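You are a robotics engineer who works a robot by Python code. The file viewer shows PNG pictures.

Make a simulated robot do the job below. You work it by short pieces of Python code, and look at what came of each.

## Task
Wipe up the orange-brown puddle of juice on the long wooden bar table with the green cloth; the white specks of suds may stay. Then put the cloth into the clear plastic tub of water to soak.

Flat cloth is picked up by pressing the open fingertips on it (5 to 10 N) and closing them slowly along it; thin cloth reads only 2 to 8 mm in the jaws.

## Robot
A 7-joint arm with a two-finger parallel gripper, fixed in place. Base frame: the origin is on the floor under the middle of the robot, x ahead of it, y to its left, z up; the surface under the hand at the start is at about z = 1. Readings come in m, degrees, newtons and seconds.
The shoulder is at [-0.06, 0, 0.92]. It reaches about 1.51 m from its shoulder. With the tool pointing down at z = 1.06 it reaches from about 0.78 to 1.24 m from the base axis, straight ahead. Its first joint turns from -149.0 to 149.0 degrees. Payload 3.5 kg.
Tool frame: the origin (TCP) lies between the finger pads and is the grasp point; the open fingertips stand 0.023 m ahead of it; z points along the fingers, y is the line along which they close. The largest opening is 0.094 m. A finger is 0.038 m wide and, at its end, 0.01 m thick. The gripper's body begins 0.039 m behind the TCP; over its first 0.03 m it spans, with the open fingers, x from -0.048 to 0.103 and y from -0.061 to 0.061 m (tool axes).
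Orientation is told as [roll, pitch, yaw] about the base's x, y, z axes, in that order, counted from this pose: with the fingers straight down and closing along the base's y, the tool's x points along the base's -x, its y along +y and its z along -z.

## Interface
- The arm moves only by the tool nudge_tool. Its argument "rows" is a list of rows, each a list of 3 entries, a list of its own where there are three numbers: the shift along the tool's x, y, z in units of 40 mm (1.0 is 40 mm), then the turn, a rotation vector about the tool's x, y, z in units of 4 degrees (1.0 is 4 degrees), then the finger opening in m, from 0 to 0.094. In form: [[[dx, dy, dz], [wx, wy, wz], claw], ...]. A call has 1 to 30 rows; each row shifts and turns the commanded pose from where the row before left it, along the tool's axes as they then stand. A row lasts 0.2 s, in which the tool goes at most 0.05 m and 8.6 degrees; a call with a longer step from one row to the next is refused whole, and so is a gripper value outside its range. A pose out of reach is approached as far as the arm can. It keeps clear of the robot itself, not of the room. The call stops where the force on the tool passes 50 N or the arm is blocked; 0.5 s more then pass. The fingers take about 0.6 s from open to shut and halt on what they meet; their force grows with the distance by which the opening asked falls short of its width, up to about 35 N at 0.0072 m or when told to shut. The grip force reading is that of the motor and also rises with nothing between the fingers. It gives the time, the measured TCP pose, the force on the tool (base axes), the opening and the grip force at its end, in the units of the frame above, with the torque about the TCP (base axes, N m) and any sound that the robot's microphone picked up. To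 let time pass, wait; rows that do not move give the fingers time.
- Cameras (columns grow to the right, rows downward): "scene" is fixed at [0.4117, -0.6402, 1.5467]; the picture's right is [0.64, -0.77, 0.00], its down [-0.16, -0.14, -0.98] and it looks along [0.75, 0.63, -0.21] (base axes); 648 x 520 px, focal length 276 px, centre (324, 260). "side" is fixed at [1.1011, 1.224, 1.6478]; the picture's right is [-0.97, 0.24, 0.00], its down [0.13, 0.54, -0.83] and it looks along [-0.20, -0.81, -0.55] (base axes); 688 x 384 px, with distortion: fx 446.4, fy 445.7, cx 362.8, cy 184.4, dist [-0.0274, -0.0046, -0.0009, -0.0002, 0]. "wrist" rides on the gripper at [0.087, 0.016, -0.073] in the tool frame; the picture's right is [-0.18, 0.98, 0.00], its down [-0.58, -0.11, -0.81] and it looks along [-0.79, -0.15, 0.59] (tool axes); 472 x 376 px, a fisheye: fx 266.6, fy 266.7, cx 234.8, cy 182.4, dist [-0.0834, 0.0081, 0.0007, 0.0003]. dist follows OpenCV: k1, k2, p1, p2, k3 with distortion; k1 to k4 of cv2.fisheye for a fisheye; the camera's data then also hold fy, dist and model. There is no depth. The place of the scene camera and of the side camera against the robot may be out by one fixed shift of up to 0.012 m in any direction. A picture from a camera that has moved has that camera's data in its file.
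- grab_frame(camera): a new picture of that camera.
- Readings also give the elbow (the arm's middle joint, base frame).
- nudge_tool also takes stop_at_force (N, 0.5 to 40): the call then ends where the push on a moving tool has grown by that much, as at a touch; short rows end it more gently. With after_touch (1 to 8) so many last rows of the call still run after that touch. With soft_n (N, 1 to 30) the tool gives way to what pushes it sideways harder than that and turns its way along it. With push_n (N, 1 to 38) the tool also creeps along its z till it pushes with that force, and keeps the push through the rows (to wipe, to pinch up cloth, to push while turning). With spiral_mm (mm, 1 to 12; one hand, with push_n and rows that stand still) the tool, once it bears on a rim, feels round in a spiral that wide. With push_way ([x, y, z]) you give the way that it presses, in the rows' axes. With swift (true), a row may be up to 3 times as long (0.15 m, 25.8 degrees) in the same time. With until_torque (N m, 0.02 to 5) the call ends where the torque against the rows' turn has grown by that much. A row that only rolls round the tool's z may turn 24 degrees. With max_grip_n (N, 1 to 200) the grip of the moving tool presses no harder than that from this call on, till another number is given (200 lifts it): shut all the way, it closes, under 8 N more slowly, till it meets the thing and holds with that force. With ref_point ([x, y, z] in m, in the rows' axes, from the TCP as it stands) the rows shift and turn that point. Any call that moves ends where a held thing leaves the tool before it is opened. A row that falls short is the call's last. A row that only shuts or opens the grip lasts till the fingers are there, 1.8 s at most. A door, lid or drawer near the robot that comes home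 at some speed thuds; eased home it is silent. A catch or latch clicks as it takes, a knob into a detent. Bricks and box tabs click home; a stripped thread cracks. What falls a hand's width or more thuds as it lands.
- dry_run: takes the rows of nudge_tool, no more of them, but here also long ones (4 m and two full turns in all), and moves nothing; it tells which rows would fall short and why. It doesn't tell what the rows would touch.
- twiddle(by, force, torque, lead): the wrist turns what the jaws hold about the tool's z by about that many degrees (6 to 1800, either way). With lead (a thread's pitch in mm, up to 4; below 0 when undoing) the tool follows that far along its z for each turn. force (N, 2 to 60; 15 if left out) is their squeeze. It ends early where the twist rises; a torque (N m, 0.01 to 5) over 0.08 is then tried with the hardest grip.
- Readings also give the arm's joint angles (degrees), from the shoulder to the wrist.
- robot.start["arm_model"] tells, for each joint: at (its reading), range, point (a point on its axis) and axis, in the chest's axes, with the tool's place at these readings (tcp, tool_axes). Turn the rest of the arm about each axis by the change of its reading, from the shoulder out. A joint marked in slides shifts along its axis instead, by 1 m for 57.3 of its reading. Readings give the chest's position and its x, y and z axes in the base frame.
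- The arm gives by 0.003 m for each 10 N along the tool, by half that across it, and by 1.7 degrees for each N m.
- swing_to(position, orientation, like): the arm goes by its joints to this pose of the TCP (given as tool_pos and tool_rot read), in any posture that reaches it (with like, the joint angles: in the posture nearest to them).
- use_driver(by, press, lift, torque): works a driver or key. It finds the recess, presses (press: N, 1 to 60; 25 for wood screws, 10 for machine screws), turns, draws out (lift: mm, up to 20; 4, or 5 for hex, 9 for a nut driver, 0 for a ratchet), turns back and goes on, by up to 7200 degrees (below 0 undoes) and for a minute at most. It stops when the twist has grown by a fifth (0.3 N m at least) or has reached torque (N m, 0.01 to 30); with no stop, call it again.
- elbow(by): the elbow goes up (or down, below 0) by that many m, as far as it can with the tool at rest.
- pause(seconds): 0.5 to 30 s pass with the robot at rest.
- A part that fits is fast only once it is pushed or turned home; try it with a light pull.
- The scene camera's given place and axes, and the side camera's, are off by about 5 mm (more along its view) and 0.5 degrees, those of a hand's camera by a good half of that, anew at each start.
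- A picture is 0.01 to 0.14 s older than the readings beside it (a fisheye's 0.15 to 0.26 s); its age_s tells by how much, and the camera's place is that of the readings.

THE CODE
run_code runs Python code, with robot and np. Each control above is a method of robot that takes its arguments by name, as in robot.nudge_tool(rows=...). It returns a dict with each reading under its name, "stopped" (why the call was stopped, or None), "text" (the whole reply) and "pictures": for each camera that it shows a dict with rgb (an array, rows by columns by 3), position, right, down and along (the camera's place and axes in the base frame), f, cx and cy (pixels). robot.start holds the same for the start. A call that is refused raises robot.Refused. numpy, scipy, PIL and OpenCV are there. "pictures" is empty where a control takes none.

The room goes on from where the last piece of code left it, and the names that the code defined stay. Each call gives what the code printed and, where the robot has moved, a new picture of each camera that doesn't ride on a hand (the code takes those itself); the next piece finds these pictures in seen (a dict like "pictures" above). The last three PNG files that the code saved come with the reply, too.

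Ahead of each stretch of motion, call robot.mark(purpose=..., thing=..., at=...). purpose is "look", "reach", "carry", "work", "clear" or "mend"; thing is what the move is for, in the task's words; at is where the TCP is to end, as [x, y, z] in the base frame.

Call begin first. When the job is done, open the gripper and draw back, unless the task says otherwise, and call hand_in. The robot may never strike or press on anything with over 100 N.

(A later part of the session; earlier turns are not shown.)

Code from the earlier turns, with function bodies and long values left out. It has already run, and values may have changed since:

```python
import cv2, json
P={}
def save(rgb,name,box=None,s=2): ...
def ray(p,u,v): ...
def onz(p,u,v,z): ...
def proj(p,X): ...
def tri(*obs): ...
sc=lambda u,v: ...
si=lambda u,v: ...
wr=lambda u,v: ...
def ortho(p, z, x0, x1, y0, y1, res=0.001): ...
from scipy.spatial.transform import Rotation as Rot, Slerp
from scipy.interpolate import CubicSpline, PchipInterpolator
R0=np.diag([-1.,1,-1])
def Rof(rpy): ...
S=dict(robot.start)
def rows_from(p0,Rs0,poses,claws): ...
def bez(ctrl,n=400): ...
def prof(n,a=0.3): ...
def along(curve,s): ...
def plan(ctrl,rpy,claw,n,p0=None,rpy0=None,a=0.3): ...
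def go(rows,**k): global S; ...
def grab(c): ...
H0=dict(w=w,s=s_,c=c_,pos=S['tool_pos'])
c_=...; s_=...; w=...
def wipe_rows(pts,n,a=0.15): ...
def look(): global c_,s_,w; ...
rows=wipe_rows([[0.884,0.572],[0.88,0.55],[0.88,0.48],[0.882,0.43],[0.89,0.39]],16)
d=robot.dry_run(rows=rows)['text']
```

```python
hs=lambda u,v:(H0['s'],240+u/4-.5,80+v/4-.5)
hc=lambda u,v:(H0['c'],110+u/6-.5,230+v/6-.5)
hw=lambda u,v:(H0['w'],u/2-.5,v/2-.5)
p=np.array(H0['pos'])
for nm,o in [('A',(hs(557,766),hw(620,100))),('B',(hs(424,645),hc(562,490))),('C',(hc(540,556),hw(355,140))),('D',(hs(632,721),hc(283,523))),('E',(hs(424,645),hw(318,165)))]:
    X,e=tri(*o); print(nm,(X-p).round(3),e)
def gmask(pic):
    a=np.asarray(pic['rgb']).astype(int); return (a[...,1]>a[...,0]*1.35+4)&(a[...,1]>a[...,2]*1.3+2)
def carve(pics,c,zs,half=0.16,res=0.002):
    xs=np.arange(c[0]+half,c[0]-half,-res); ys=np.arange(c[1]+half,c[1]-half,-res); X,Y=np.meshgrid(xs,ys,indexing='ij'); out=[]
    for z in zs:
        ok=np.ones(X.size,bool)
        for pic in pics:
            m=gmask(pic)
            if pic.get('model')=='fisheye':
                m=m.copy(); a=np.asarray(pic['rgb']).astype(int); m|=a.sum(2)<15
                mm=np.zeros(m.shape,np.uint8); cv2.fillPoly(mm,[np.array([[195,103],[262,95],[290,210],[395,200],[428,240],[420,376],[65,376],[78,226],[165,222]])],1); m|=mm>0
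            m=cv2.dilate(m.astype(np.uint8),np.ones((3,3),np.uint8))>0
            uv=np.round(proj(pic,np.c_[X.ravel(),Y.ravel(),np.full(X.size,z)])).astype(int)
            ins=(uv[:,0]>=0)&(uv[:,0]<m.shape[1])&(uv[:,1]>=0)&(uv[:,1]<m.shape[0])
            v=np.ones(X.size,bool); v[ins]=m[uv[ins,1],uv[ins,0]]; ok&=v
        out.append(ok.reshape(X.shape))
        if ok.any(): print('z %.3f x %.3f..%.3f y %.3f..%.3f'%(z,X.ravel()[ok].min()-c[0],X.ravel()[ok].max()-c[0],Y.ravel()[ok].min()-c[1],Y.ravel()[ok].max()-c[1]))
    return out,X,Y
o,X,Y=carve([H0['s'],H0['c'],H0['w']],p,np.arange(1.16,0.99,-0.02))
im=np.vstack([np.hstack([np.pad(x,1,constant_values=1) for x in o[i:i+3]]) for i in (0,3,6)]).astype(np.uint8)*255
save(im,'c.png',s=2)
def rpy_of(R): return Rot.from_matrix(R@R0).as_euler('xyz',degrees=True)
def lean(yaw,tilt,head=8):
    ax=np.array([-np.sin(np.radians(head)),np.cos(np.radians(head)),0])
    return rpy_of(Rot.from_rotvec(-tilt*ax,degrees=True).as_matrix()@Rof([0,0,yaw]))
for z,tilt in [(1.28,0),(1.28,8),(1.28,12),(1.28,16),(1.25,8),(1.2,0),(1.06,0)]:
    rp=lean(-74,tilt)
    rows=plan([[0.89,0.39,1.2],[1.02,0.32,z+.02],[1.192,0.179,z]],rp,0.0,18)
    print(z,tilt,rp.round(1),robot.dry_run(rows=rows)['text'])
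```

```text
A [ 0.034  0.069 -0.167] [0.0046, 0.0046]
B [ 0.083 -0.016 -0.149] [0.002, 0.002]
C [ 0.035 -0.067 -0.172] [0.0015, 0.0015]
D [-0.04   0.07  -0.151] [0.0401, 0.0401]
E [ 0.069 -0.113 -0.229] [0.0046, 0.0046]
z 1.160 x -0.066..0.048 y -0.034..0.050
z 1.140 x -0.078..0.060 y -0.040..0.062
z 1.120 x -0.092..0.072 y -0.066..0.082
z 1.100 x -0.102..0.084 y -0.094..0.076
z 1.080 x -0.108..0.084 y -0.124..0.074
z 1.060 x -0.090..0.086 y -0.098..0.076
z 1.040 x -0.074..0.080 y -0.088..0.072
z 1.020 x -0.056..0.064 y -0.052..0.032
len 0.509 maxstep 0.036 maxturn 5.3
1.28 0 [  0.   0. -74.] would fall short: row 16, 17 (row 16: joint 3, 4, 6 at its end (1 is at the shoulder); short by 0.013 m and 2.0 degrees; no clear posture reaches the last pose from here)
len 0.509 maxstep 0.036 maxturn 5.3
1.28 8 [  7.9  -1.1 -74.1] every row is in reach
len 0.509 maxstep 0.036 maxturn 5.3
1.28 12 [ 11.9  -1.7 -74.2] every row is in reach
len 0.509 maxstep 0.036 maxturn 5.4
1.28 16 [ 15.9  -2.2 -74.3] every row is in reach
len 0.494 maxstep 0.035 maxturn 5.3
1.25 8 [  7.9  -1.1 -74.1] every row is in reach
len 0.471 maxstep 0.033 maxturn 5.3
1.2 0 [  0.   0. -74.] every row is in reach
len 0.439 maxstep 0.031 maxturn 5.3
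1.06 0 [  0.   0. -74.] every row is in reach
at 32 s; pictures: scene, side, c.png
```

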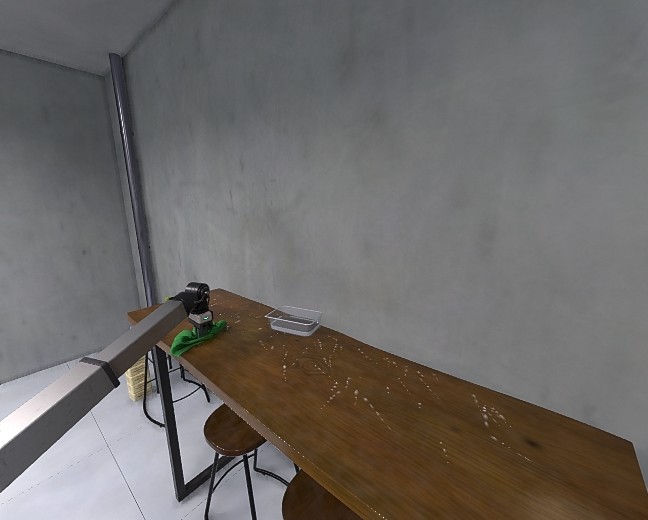

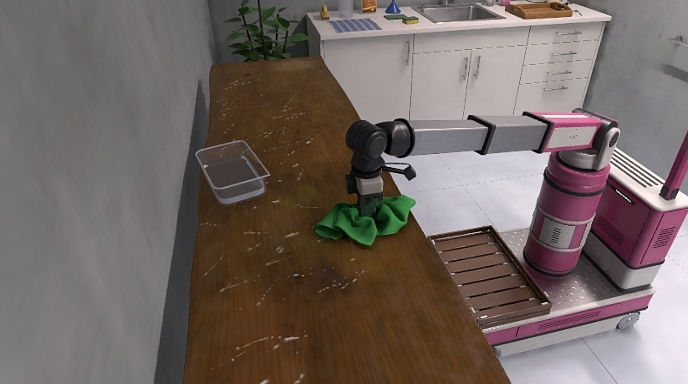

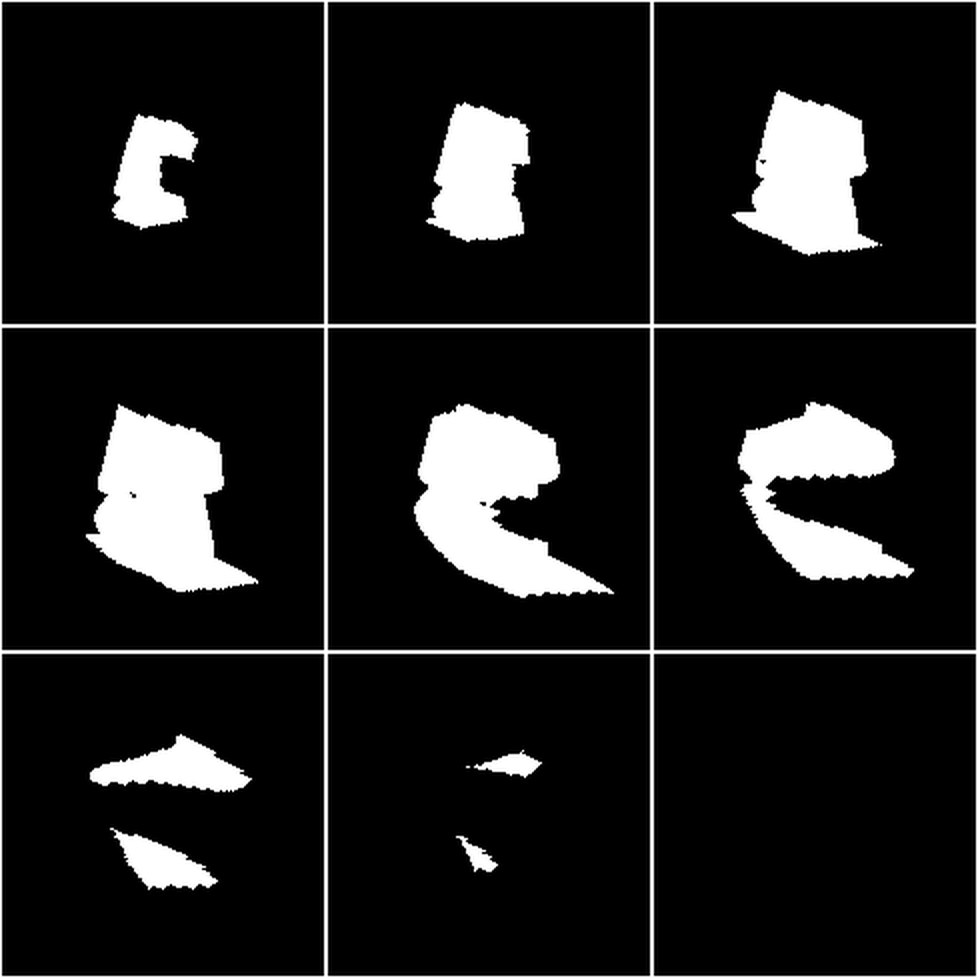

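```python
T=np.array([1.192,0.177]); nS=np.array([0.962,0.274]); nL=np.array([-0.274,0.962])
q=T-0.07*nS-0.005*nL
rows=plan([[0.889,0.392,1.20],[0.93,0.30,1.29],[1.02,0.16,1.27],[q[0],q[1],1.265]],lean(-74,7),0.0,20)
d=robot.dry_run(rows=rows)['text']; print(d)
if 'every row' in d:
    robot.mark(purpose='carry',thing='green cloth to the tub of water',at=[float(T[0]),float(T[1]),1.07])
    go(rows)
    w=grab('wrist'); save(w['rgb'],'w.png',s=2)
    s_=grab('side'); save(s_['rgb'],'si.png',(170,40,470,310),s=4)
    c_=grab('scene'); save(c_['rgb'],'sc.png',(130,200,350,370),s=6)
```

```text
len 0.492 maxstep 0.031 maxturn 4.7
every row is in reach
stopped: None
clock: 37.2
tool_pos: [1.1271, 0.1537, 1.2619]
tool_rot: [6.6, -1.1, -74.0]
force: [-0.3, -0.6, -0.2]
torque: [0.01, 0.05, 0.08]
finger_gap: 0.0066
finger_force: 28.4
joint angles: [-7.4, 113.6, 21.3, 21.3, 0.0, -106.8, 81.2]
elbow: [1.0152, 0.1383, 1.3947]
joints allow a turn about the tool's z of: [90.0, -250.0]
at 39 s; pictures: scene, side, w.png, si.png, sc.png
```

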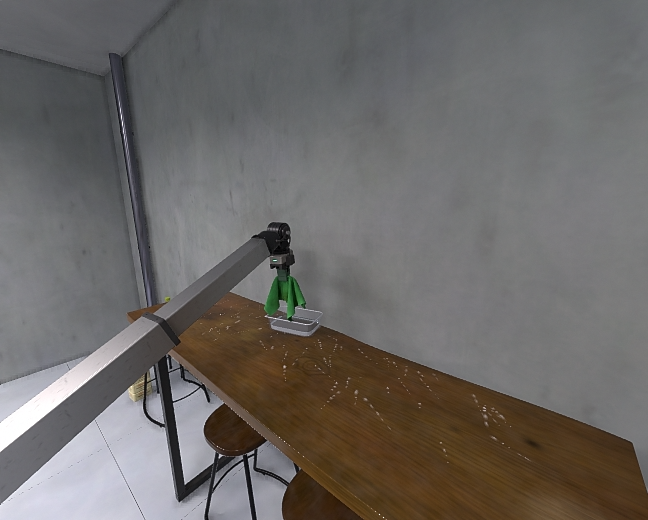

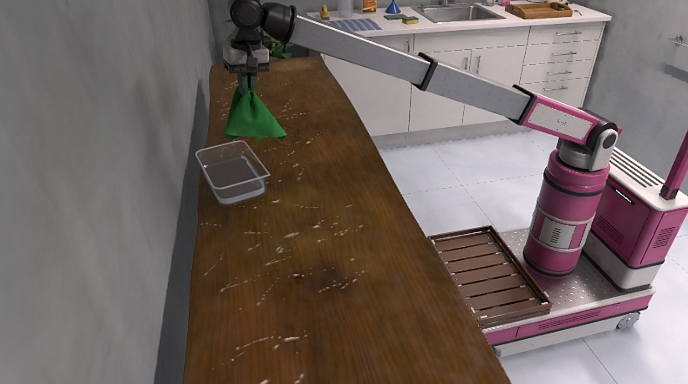

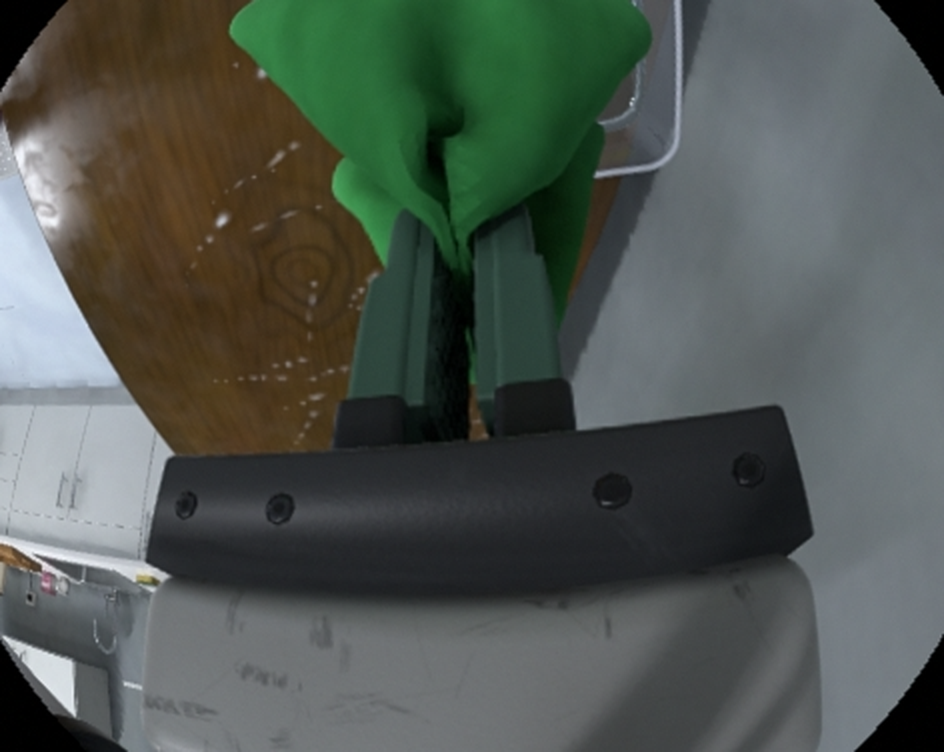

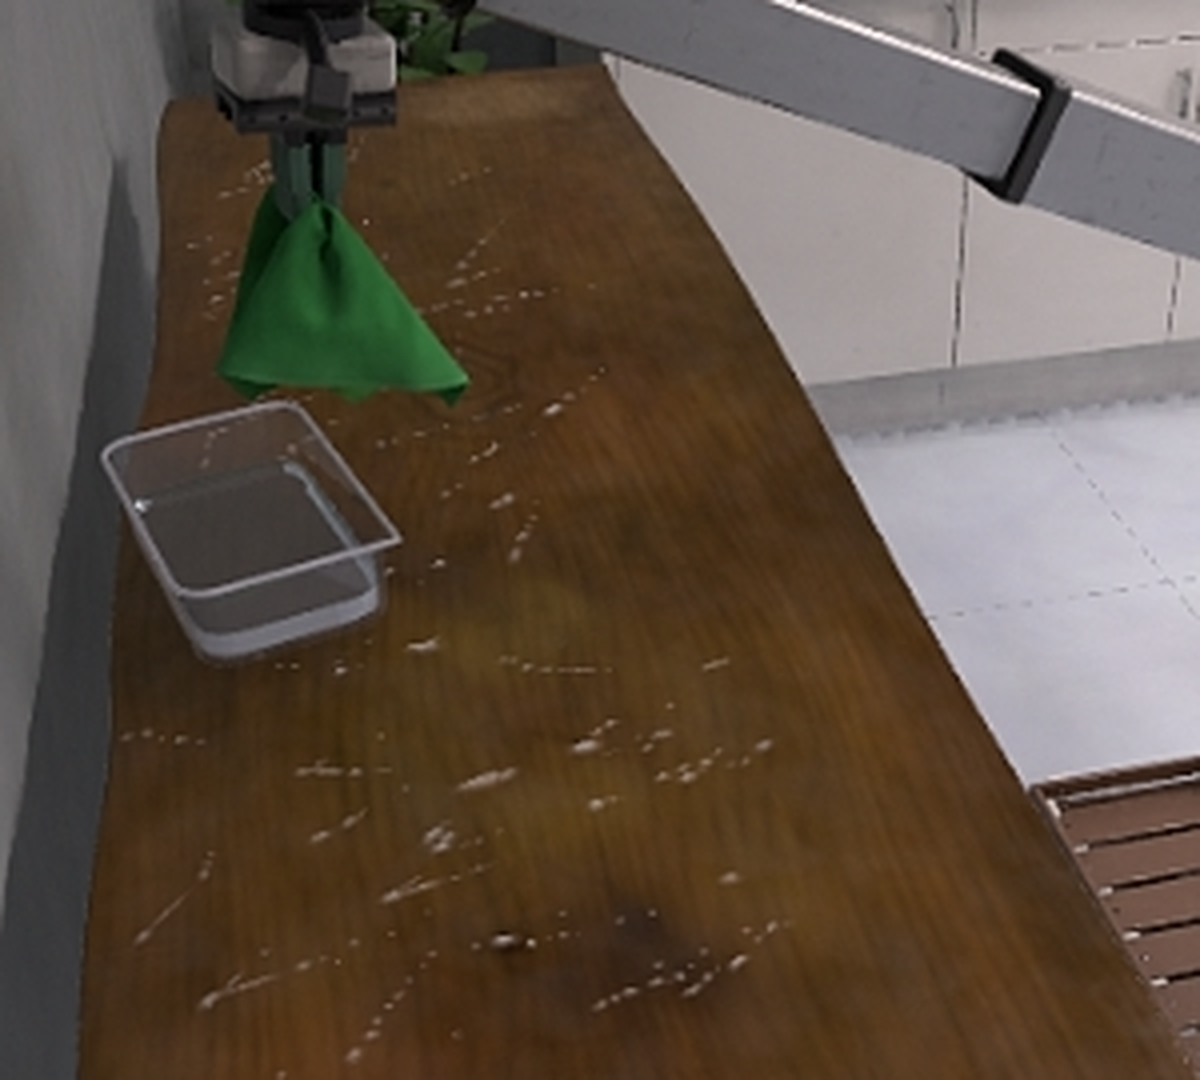

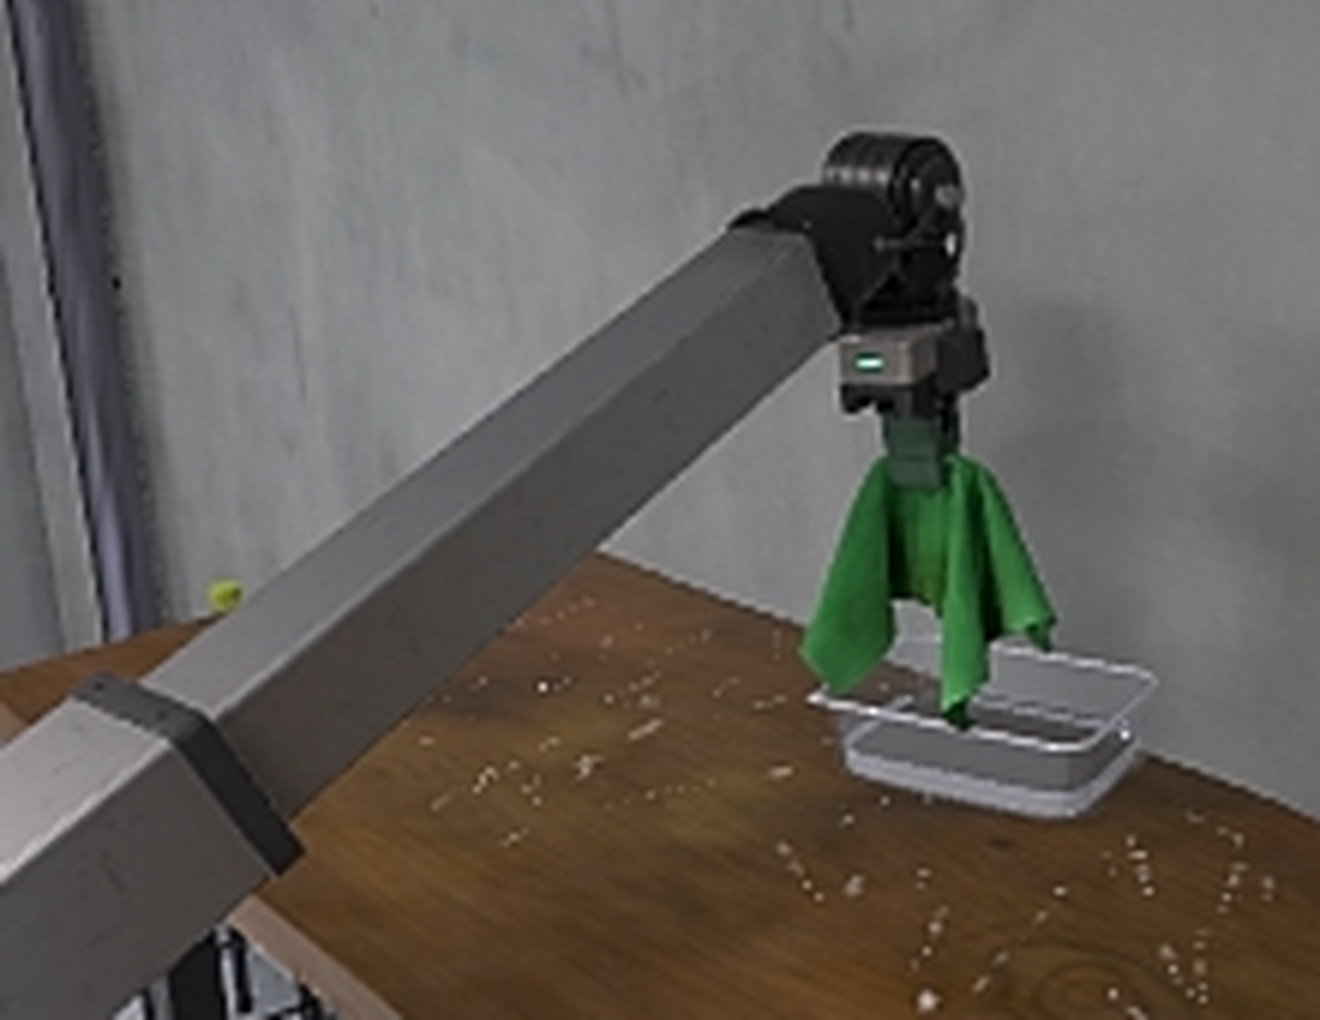

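```python
H1=dict(w=w,s=s_,c=c_,pos=np.array(S['tool_pos']))
hs=lambda u,v:(H1['s'],170+u/4-.5,40+v/4-.5)
hc=lambda u,v:(H1['c'],130+u/6-.5,200+v/6-.5)
hw=lambda u,v:(H1['w'],u/2-.5,v/2-.5)
p=H1['pos']
def loc(X,o): d=np.array(X)-np.r_[o[:2],0]; return np.array([d[:2]@nS,d[:2]@nL,X[2]]).round(3)
for nm,o in [('near+ side',(hs(470,382),hc(801,653),hw(230,32))),('near+ tip',(hs(453,406),hc(838,700))),('near- tip',(hs(355,403),hc(962,732),hw(345,160))),('far+ side',(hs(218,372),hw(652,38))),('far- tip',(hc(1045,652),hw(598,124))),('far- tip2',(hs(250,402),hw(598,124))),('fingertip',(hs(338,222),hc(890,484),hw(405,210)))]:
    X,e=tri(*o); print(nm,loc(X,p),e)
print('rim from wrist',[loc(onz(*hw(u,v),1.059),T) for u,v in [(678,5),(678,120),(670,157),(640,168),(600,174)]])
print('rim from side',[loc(onz(*hs(u,v),1.059),T) for u,v in [(398,541),(345,470),(300,408),(200,422),(108,445),(140,525),(185,596),(290,570)]])
print('bottom from side',[loc(onz(*hs(u,v),1.0),T) for u,v in [(215,662),(300,643),(380,612)]])
o,X,Y=carve([H1['s'],H1['c'],H1['w']],p,np.arange(1.16,1.075,-0.01))
im=np.vstack([np.hstack([np.pad(x,1,constant_values=1) for x in o[i:i+3]]) for i in (0,3,6)]).astype(np.uint8)*255
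save(im,'c.png',s=2)
av=dict(s_); av['rgb']=np.mean([grab('side')['rgb'] for _ in range(3)],0)
f=lambda pic:np.clip(ortho(pic,0.999,0.74,1.06,0.30,0.70,0.0006).astype(float)*1.9,0,255)
save(np.hstack([f(P['side']),f(av)]),'a.png',s=1)
save(c_['rgb'],'sc.png',(0,0,330,460),s=2.5)
```

```text
near+ side [-0.072  0.063  1.128] [0.0026, 0.0049, 0.0049]
near+ tip [-0.066  0.044  1.1  ] [0.0017, 0.0017]
near- tip [-0.041 -0.04   1.081] [0.0185, 0.0055, 0.0161]
far+ side [0.079 0.027 1.157] [0.0044, 0.0044]
far- tip [ 0.072 -0.04   1.099] [0.0065, 0.0065]
far- tip2 [ 0.06 -0.03  1.11] [0.0144, 0.0144]
fingertip [-0.012  0.028  1.235] [0.0022, 0.0064, 0.007]
rim from wrist [array([0.075, 0.006, 1.059]), array([ 0.075, -0.077,  1.059]), array([ 0.07 , -0.106,  1.059]), array([ 0.048, -0.113,  1.059]), array([ 0.02 , -0.113,  1.059])]
rim from side [array([-0.064,  0.112,  1.059]), array([-0.064,  0.011,  1.059]), array([-0.065, -0.088,  1.059]), array([ 1.000e-03, -1.030e-01,  1.059e+00]), array([ 0.064, -0.102,  1.059]), array([0.07 , 0.013, 1.059]), array([0.066, 0.107, 1.059]), array([0.004, 0.11 , 1.059])]
bottom from side [array([0.055, 0.096, 1.   ]), array([0.004, 0.102, 1.   ]), array([-0.051,  0.094,  1.   ])]
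z 1.160 x -0.072..0.064 y -0.130..0.114
z 1.150 x -0.076..0.066 y -0.116..0.102
z 1.140 x -0.082..0.068 y -0.100..0.082
z 1.130 x -0.084..0.070 y -0.082..0.074
z 1.120 x -0.084..0.072 y -0.074..0.058
z 1.110 x -0.084..0.072 y -0.068..0.038
z 1.100 x -0.048..0.016 y -0.074..0.002
z 1.090 x -0.048..-0.004 y -0.066..-0.016
z 1.080 x -0.026..-0.010 y -0.050..-0.036
at 40 s; pictures: c.png, a.png, sc.png
```

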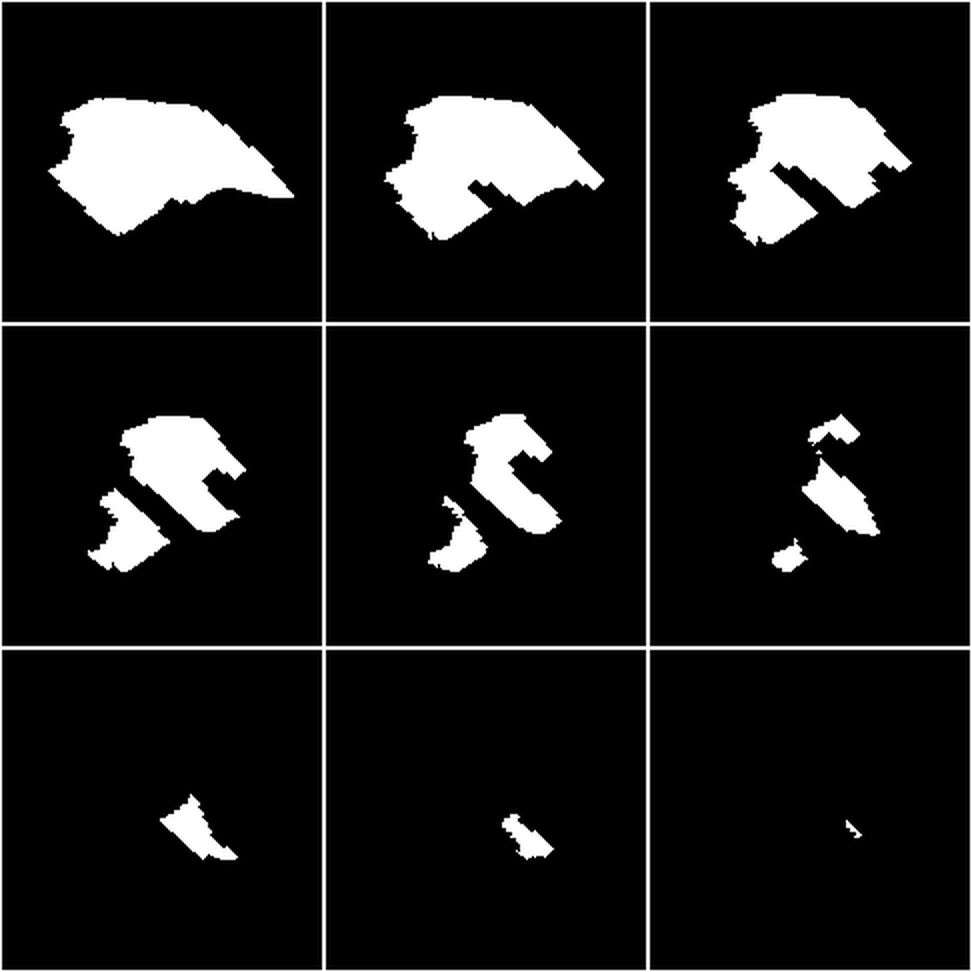

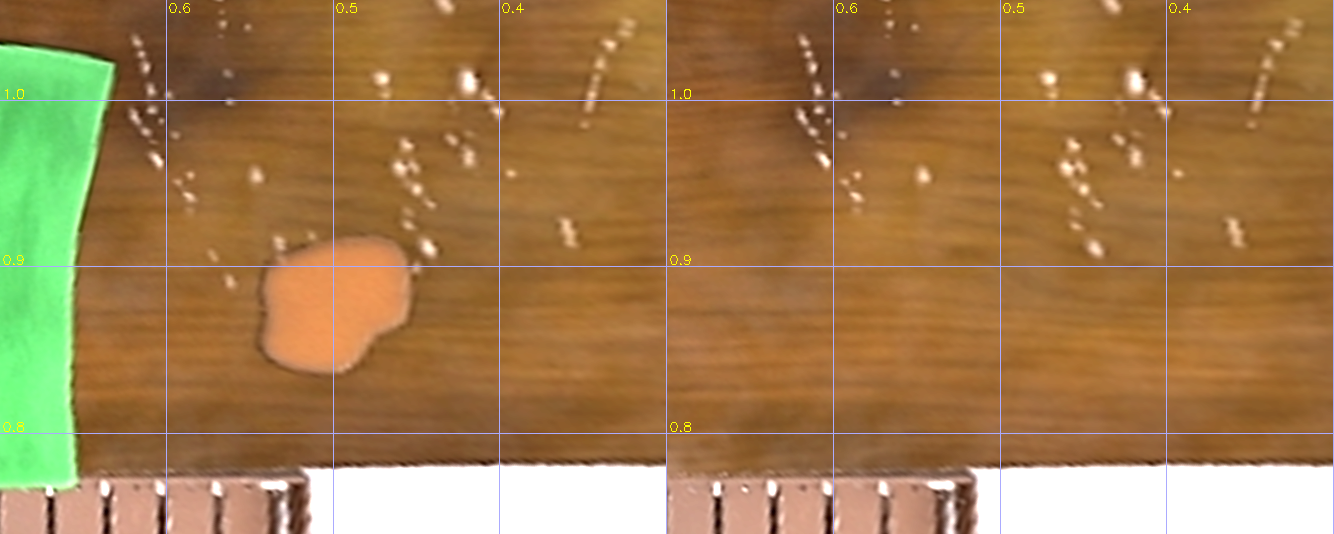

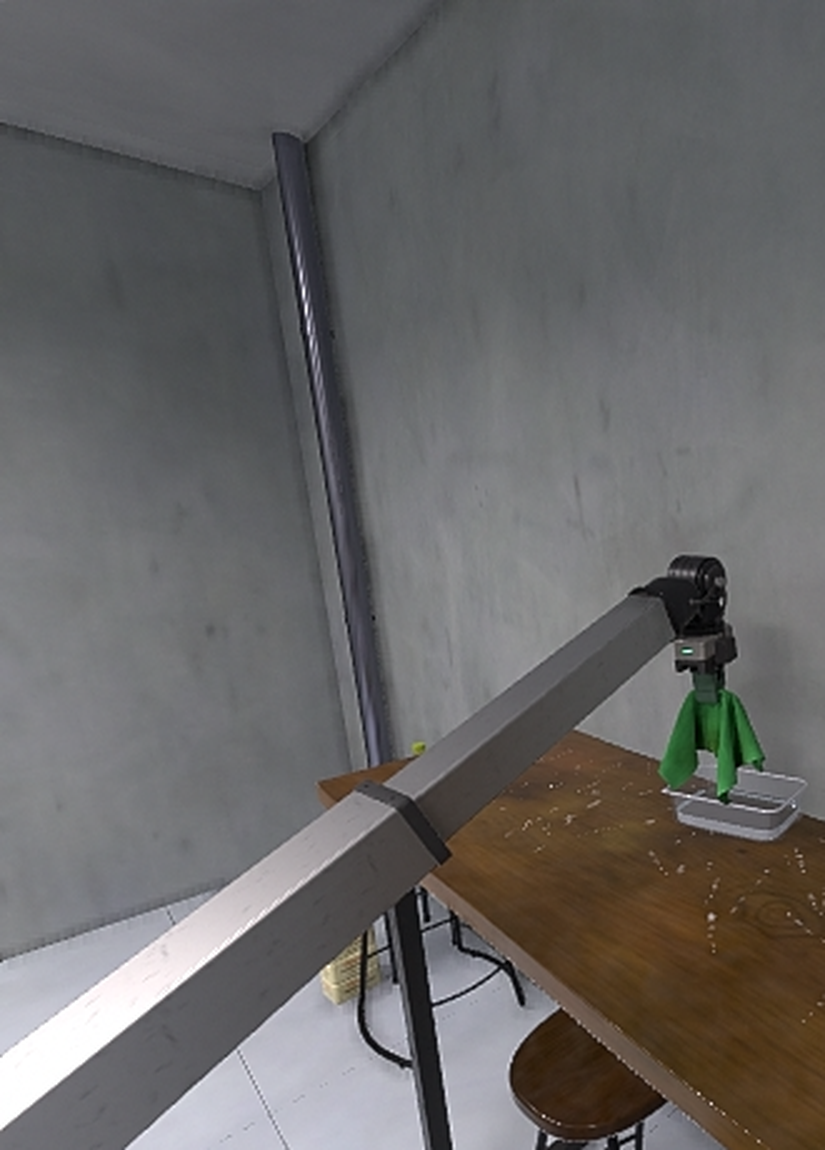

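```python
def orthox(pic,x,y0,y1,z0,z1,res=0.003):
    ys=np.arange(y1,y0,-res); zs=np.arange(z1,z0,-res); Z,Y=np.meshgrid(zs,ys,indexing='ij')
    uv=proj(pic,np.c_[np.full(Z.size,x),Y.ravel(),Z.ravel()]).reshape(Z.shape+(2,)).astype(np.float32)
    g=np.asarray(pic['rgb']).astype(np.float32).mean(2)
    return cv2.remap(g,uv[...,0],uv[...,1],cv2.INTER_LINEAR)
for nm,ob in [('w',[hw(712,3),hw(680,90),hw(640,195),hw(600,310)]),('s',[hs(75,450),hs(45,650),hs(10,900)])]:
    for o_ in ob:
        o,d=ray(*o_); print(nm,[ (x,round(float(o[2]+d[2]*(x-o[0])/d[0]),3)) for x in (1.29,1.31,1.33,1.36,1.40)])
asc=dict(c_); asc['rgb']=np.mean([grab('scene')['rgb'] for _ in range(3)],0)
for x in np.arange(1.28,1.44,0.01):
    A=orthox(asc,x,-0.1,0.75,1.15,1.38);B=orthox(av,x,-0.1,0.75,1.15,1.38);A=orthox(P['scene'],x,-0.1,0.7,1.15,1.38);B=orthox(P['side'],x,-0.1,0.7,1.15,1.38)
    m=cv2.erode((B>20).astype(np.uint8),np.ones((25,25),np.uint8))>0
    hp=lambda I:cv2.GaussianBlur(I,(0,0),1.5)-cv2.GaussianBlur(I,(0,0),5)
    print(round(x,2),m.sum(),round(np.corrcoef(hp(A)[m],hp(B)[m])[0,1],2))
```

```text
w [(1.29, 1.05), (1.31, 1.019), (1.33, 0.988), (1.36, 0.941), (1.4, 0.878)]
w [(1.29, 1.043), (1.31, 1.011), (1.33, 0.978), (1.36, 0.93), (1.4, 0.866)]
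w [(1.29, 1.036), (1.31, 1.003), (1.33, 0.97), (1.36, 0.921), (1.4, 0.855)]
w [(1.29, 1.04), (1.31, 1.007), (1.33, 0.975), (1.36, 0.926), (1.4, 0.861)]
s [(1.29, 1.096), (1.31, 1.037), (1.33, 0.979), (1.36, 0.891), (1.4, 0.774)]
s [(1.29, 1.095), (1.31, 1.036), (1.33, 0.978), (1.36, 0.89), (1.4, 0.773)]
s [(1.29, 1.092), (1.31, 1.033), (1.33, 0.974), (1.36, 0.885), (1.4, 0.768)]
1.28 20559 0.03
1.29 20559 -0.03
1.3 20559 0.01
1.31 20559 -0.09
1.32 20559 0.03
1.33 20559 0.08
1.34 20559 0.23
1.35 20559 0.06
1.36 20559 0.0
1.37 20559 -0.06
1.38 20559 0.02
1.39 20559 0.01
1.4 20559 0.03
1.41 20337 -0.05
1.42 20064 -0.02
1.43 19719 0.04
at 40 s; pictures: none, as the robot has not moved
```

```python
T=np.array([1.196,0.177])
def tp(s,l,z): q=T+s*nS+l*nL; return [float(q[0]),float(q[1]),z]
def look2():
    global w,s_,c_
    w=grab('wrist'); save(w['rgb'],'w.png',s=2)
    s_=grab('side'); save(s_['rgb'],'si.png',(165,80,305,220),s=7)
    c_=grab('scene'); save(c_['rgb'],'sc.png',(245,260,345,350),s=10)
rows=plan([tp(-0.05,-0.005,1.225),tp(-0.04,-0.005,1.198),tp(-0.005,-0.005,1.203),tp(0.038,-0.005,1.212)],lean(-74,7),0.0,12)
print([loc(x,T) for x in bez([S['tool_pos'],tp(-0.05,-0.005,1.225),tp(-0.04,-0.005,1.198),tp(-0.005,-0.005,1.203),tp(0.038,-0.005,1.212)],9)])
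d=robot.dry_run(rows=rows)['text']; print(d)
if 'every row' in d:
    robot.mark(purpose='carry',thing='green cloth into the tub of water',at=tp(0,-0.005,1.06))
    go(rows); look2()
```

```text
len 0.137 maxstep 0.015 maxturn 0.0
[array([-0.073, -0.004,  1.262]), array([-0.062, -0.004,  1.245]), array([-0.053, -0.005,  1.23 ]), array([-0.043, -0.005,  1.219]), array([-0.031, -0.005,  1.211]), array([-0.017, -0.005,  1.207]), array([-1.000e-03, -5.000e-03,  1.206e+00]), array([ 0.017, -0.005,  1.208]), array([ 0.038, -0.005,  1.212])]
would fall short: row 11 (row 11: joint 3, 4 at its end (1 is at the shoulder); short by 0.01 m and 0.0 degrees; no clear posture reaches the last pose from here)
at 40 s; pictures: scene, side
```

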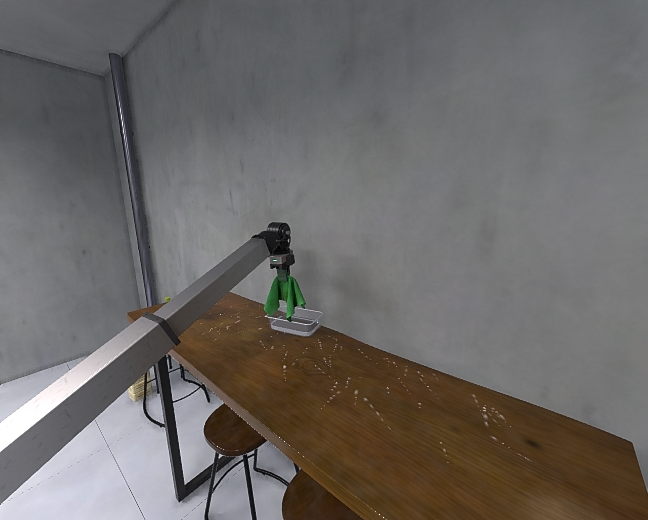

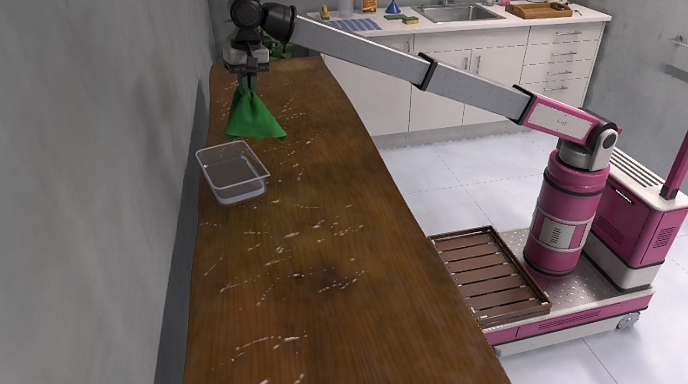

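```python
rows=plan([tp(-0.055,-0.005,1.22),tp(-0.045,-0.005,1.193),tp(-0.008,-0.005,1.198),tp(0.034,-0.005,1.21)],lean(-74,13),0.0,12)
d=robot.dry_run(rows=rows)['text']; print(d)
if 'every row' in d:
    robot.mark(purpose='carry',thing='green cloth into the tub of water',at=tp(0,-0.005,1.06))
    go(rows); look2()
```

```text
len 0.139 maxstep 0.015 maxturn 0.7
every row is in reach
stopped: None
clock: 43.1
tool_pos: [1.228, 0.1812, 1.2117]
tool_rot: [13.3, -2.0, -74.5]
force: [0.3, 0.6, -0.9]
torque: [-0.04, 0.08, 0.09]
finger_gap: 0.0066
finger_force: 28.5
joint angles: [-8.0, 110.1, 23.0, 23.0, -0.3, -96.6, 82.2]
elbow: [1.0966, 0.1622, 1.345]
joints allow a turn about the tool's z of: [90.0, -250.0]
at 45 s; pictures: scene, side, w.png, si.png, sc.png
```

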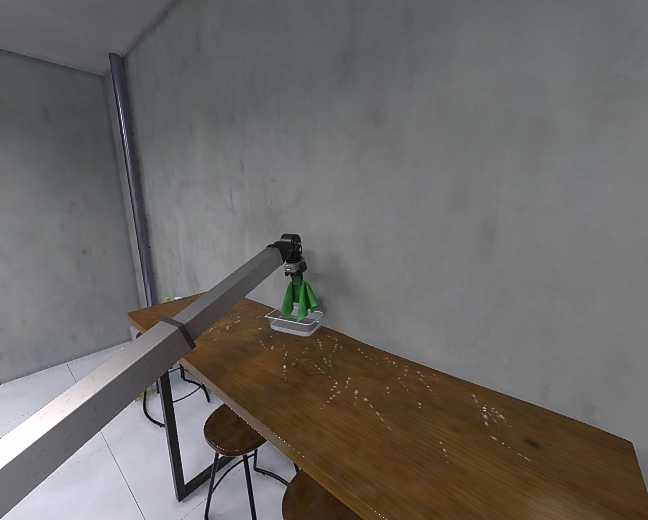

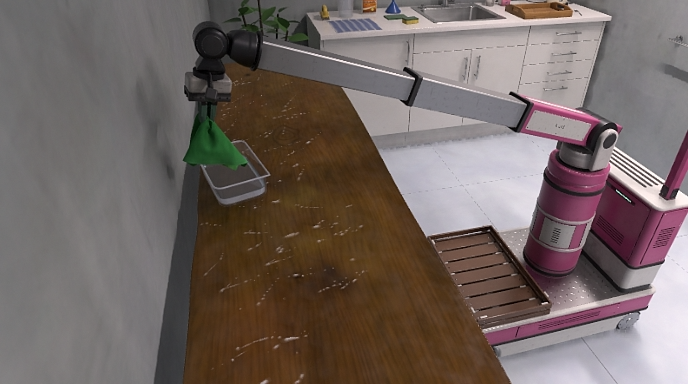

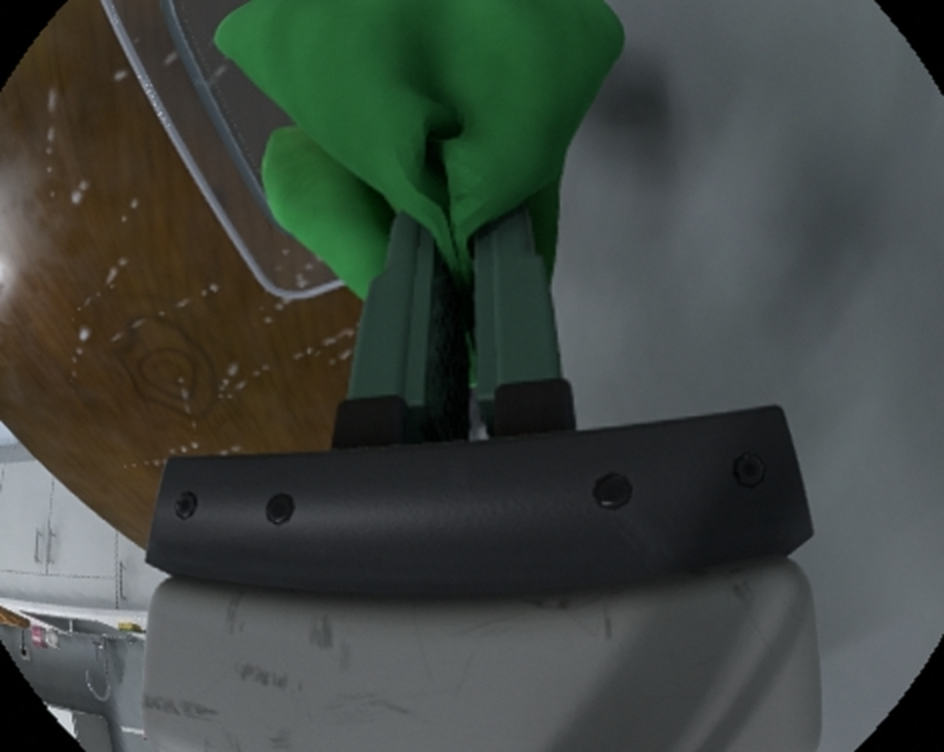

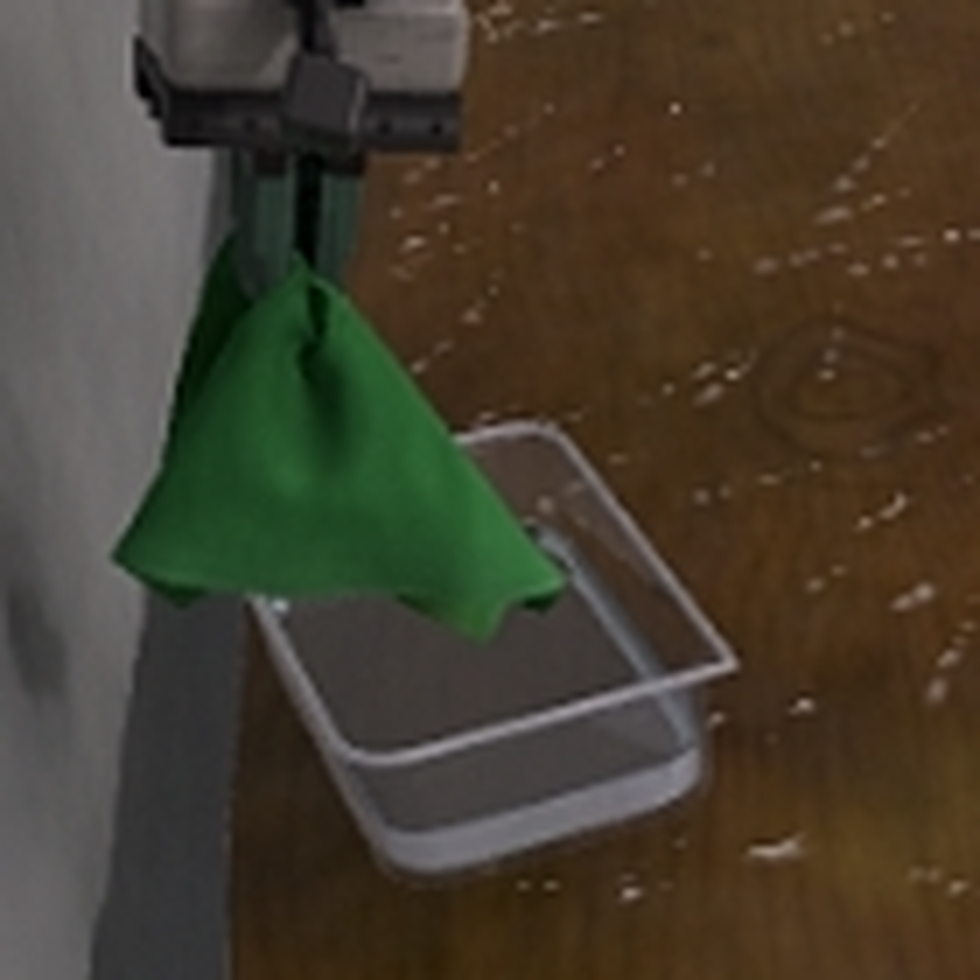

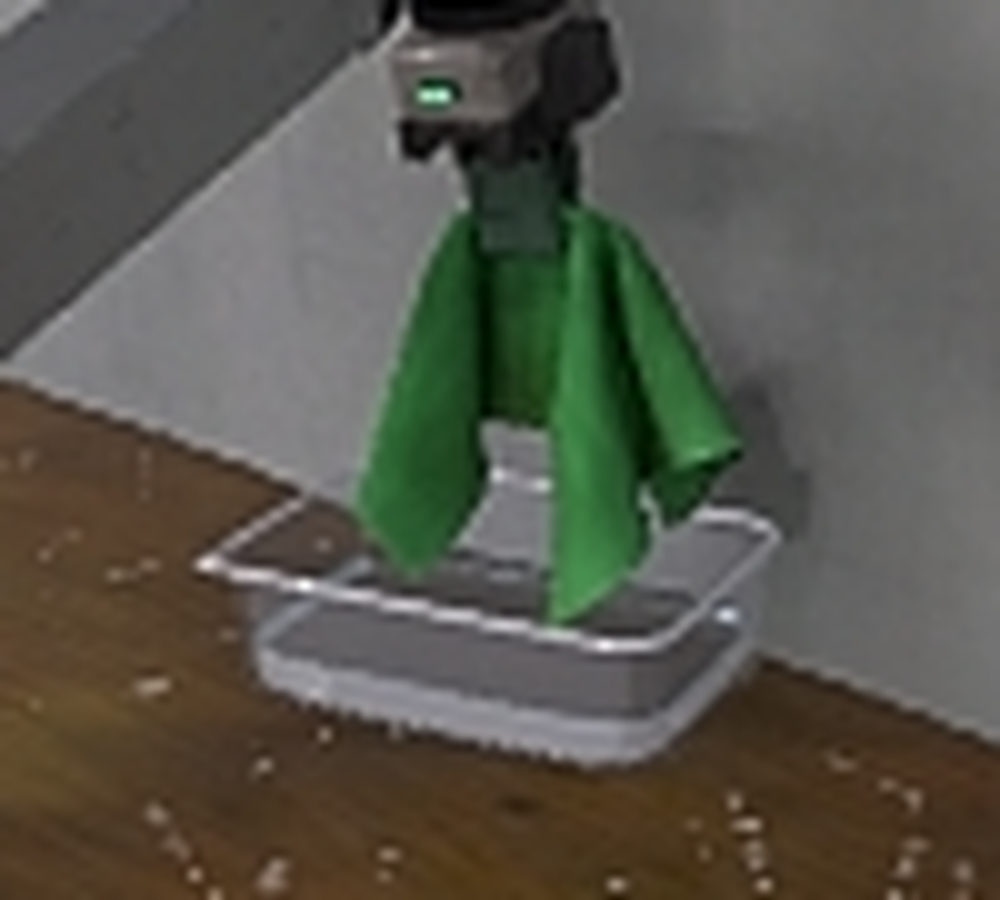

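```python
hs=lambda u,v:(s_,165+u/7-.5,80+v/7-.5)
hc=lambda u,v:(c_,245+u/10-.5,260+v/10-.5)
hw=lambda u,v:(w,u/2-.5,v/2-.5)
print('tcp',loc(S['tool_pos'],T))
for nm,o in [('near+ side',(hs(570,580),hc(355,510),hw(215,38))),('near+ tip',(hs(540,612),hc(415,578))),('near+ tip b',(hs(485,642),hc(415,578))),('near- tip',(hc(555,622),hw(275,128))),('far+ side',(hs(112,557),hw(625,38)))]:
    X,e=tri(*o); print(nm,loc(X,T),e)
for z in (1.05,1.06,1.07,1.08,1.09): print('far+ tip',loc(onz(*hs(180,606),z),T), 'mid',loc(onz(*hs(485,642),z+.02),T),'far- tip',loc(onz(*hc(668,528),z),T))
print('rim from wrist',[loc(onz(*hw(u,v),1.059),T) for u,v in [(108,3),(180,145),(265,285),(300,296),(340,283)]])
print('rim from side',[loc(onz(*hs(u,v),1.059),T) for u,v in [(735,662),(640,540),(560,435),(365,760),(550,712)]])
```

```text
tcp [ 0.032 -0.005  1.212]
near+ side [-0.029  0.057  1.078] [0.0009, 0.0056, 0.0063]
near+ tip [-0.025  0.034  1.051] [0.0032, 0.0032]
near+ tip b [-0.005  0.042  1.045] [0.008, 0.008]
near- tip [-0.025 -0.024  1.037] [0.0077, 0.0077]
far+ side [0.117 0.015 1.11 ] [0.0038, 0.0038]
far+ tip [ 0.091 -0.044  1.05 ] mid [0.006 0.071 1.07 ] far- tip [ 0.065 -0.041  1.05 ]
far+ tip [ 0.092 -0.026  1.06 ] mid [0.01  0.088 1.08 ] far- tip [ 0.044 -0.052  1.06 ]
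far+ tip [ 0.094 -0.008  1.07 ] mid [0.013 0.104 1.09 ] far- tip [ 0.023 -0.063  1.07 ]
far+ tip [0.096 0.01  1.08 ] mid [0.016 0.121 1.1  ] far- tip [ 0.002 -0.073  1.08 ]
far+ tip [0.098 0.028 1.09 ] mid [0.019 0.138 1.11 ] far- tip [-0.019 -0.084  1.09 ]
rim from wrist [array([-0.068,  0.095,  1.059]), array([-0.068,  0.007,  1.059]), array([-0.069, -0.096,  1.059]), array([-0.054, -0.113,  1.059]), array([-0.029, -0.114,  1.059])]
rim from side [array([-0.07 ,  0.11 ,  1.059]), array([-0.069,  0.01 ,  1.059]), array([-0.069, -0.086,  1.059]), array([0.06 , 0.107, 1.059]), array([-0.004,  0.109,  1.059])]
at 45 s; pictures: none, as the robot has not moved
```

```python
ctrl=[tp(0.02,-0.005,1.18),tp(-0.036,-0.005,1.19),tp(-0.027,-0.005,1.135)]
print([loc(x,T) for x in bez([S['tool_pos']]+ctrl,9)])
rows=plan(ctrl,[0,0,-74],0.0,11)
d=robot.dry_run(rows=rows)['text']; print(d)
if 'every row' in d:
    robot.mark(purpose='carry',thing='green cloth into the tub of water',at=tp(0,-0.005,1.06))
    go(rows); look2()
```

```text
[array([ 0.032, -0.005,  1.212]), array([ 0.026, -0.005,  1.202]), array([ 0.016, -0.005,  1.194]), array([ 0.006, -0.005,  1.188]), array([-0.005, -0.005,  1.182]), array([-0.015, -0.005,  1.175]), array([-0.023, -0.005,  1.166]), array([-0.028, -0.005,  1.153]), array([-0.027, -0.005,  1.135])]
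len 0.105 maxstep 0.012 maxturn 1.6
every row is in reach
stopped: None
clock: 49.7
tool_pos: [1.1727, 0.1658, 1.1331]
tool_rot: [-0.1, 0.2, -73.8]
force: [-0.3, 0.4, 0.2]
torque: [0.02, -0.14, 0.09]
finger_gap: 0.0066
finger_force: 28.4
joint angles: [-7.6, 107.3, 21.8, 21.8, 0.2, -107.5, 81.5]
elbow: [1.0777, 0.1505, 1.2759]
joints allow a turn about the tool's z of: [90.0, -250.0]
at 50 s; pictures: scene, side, w.png, si.png, sc.png
```

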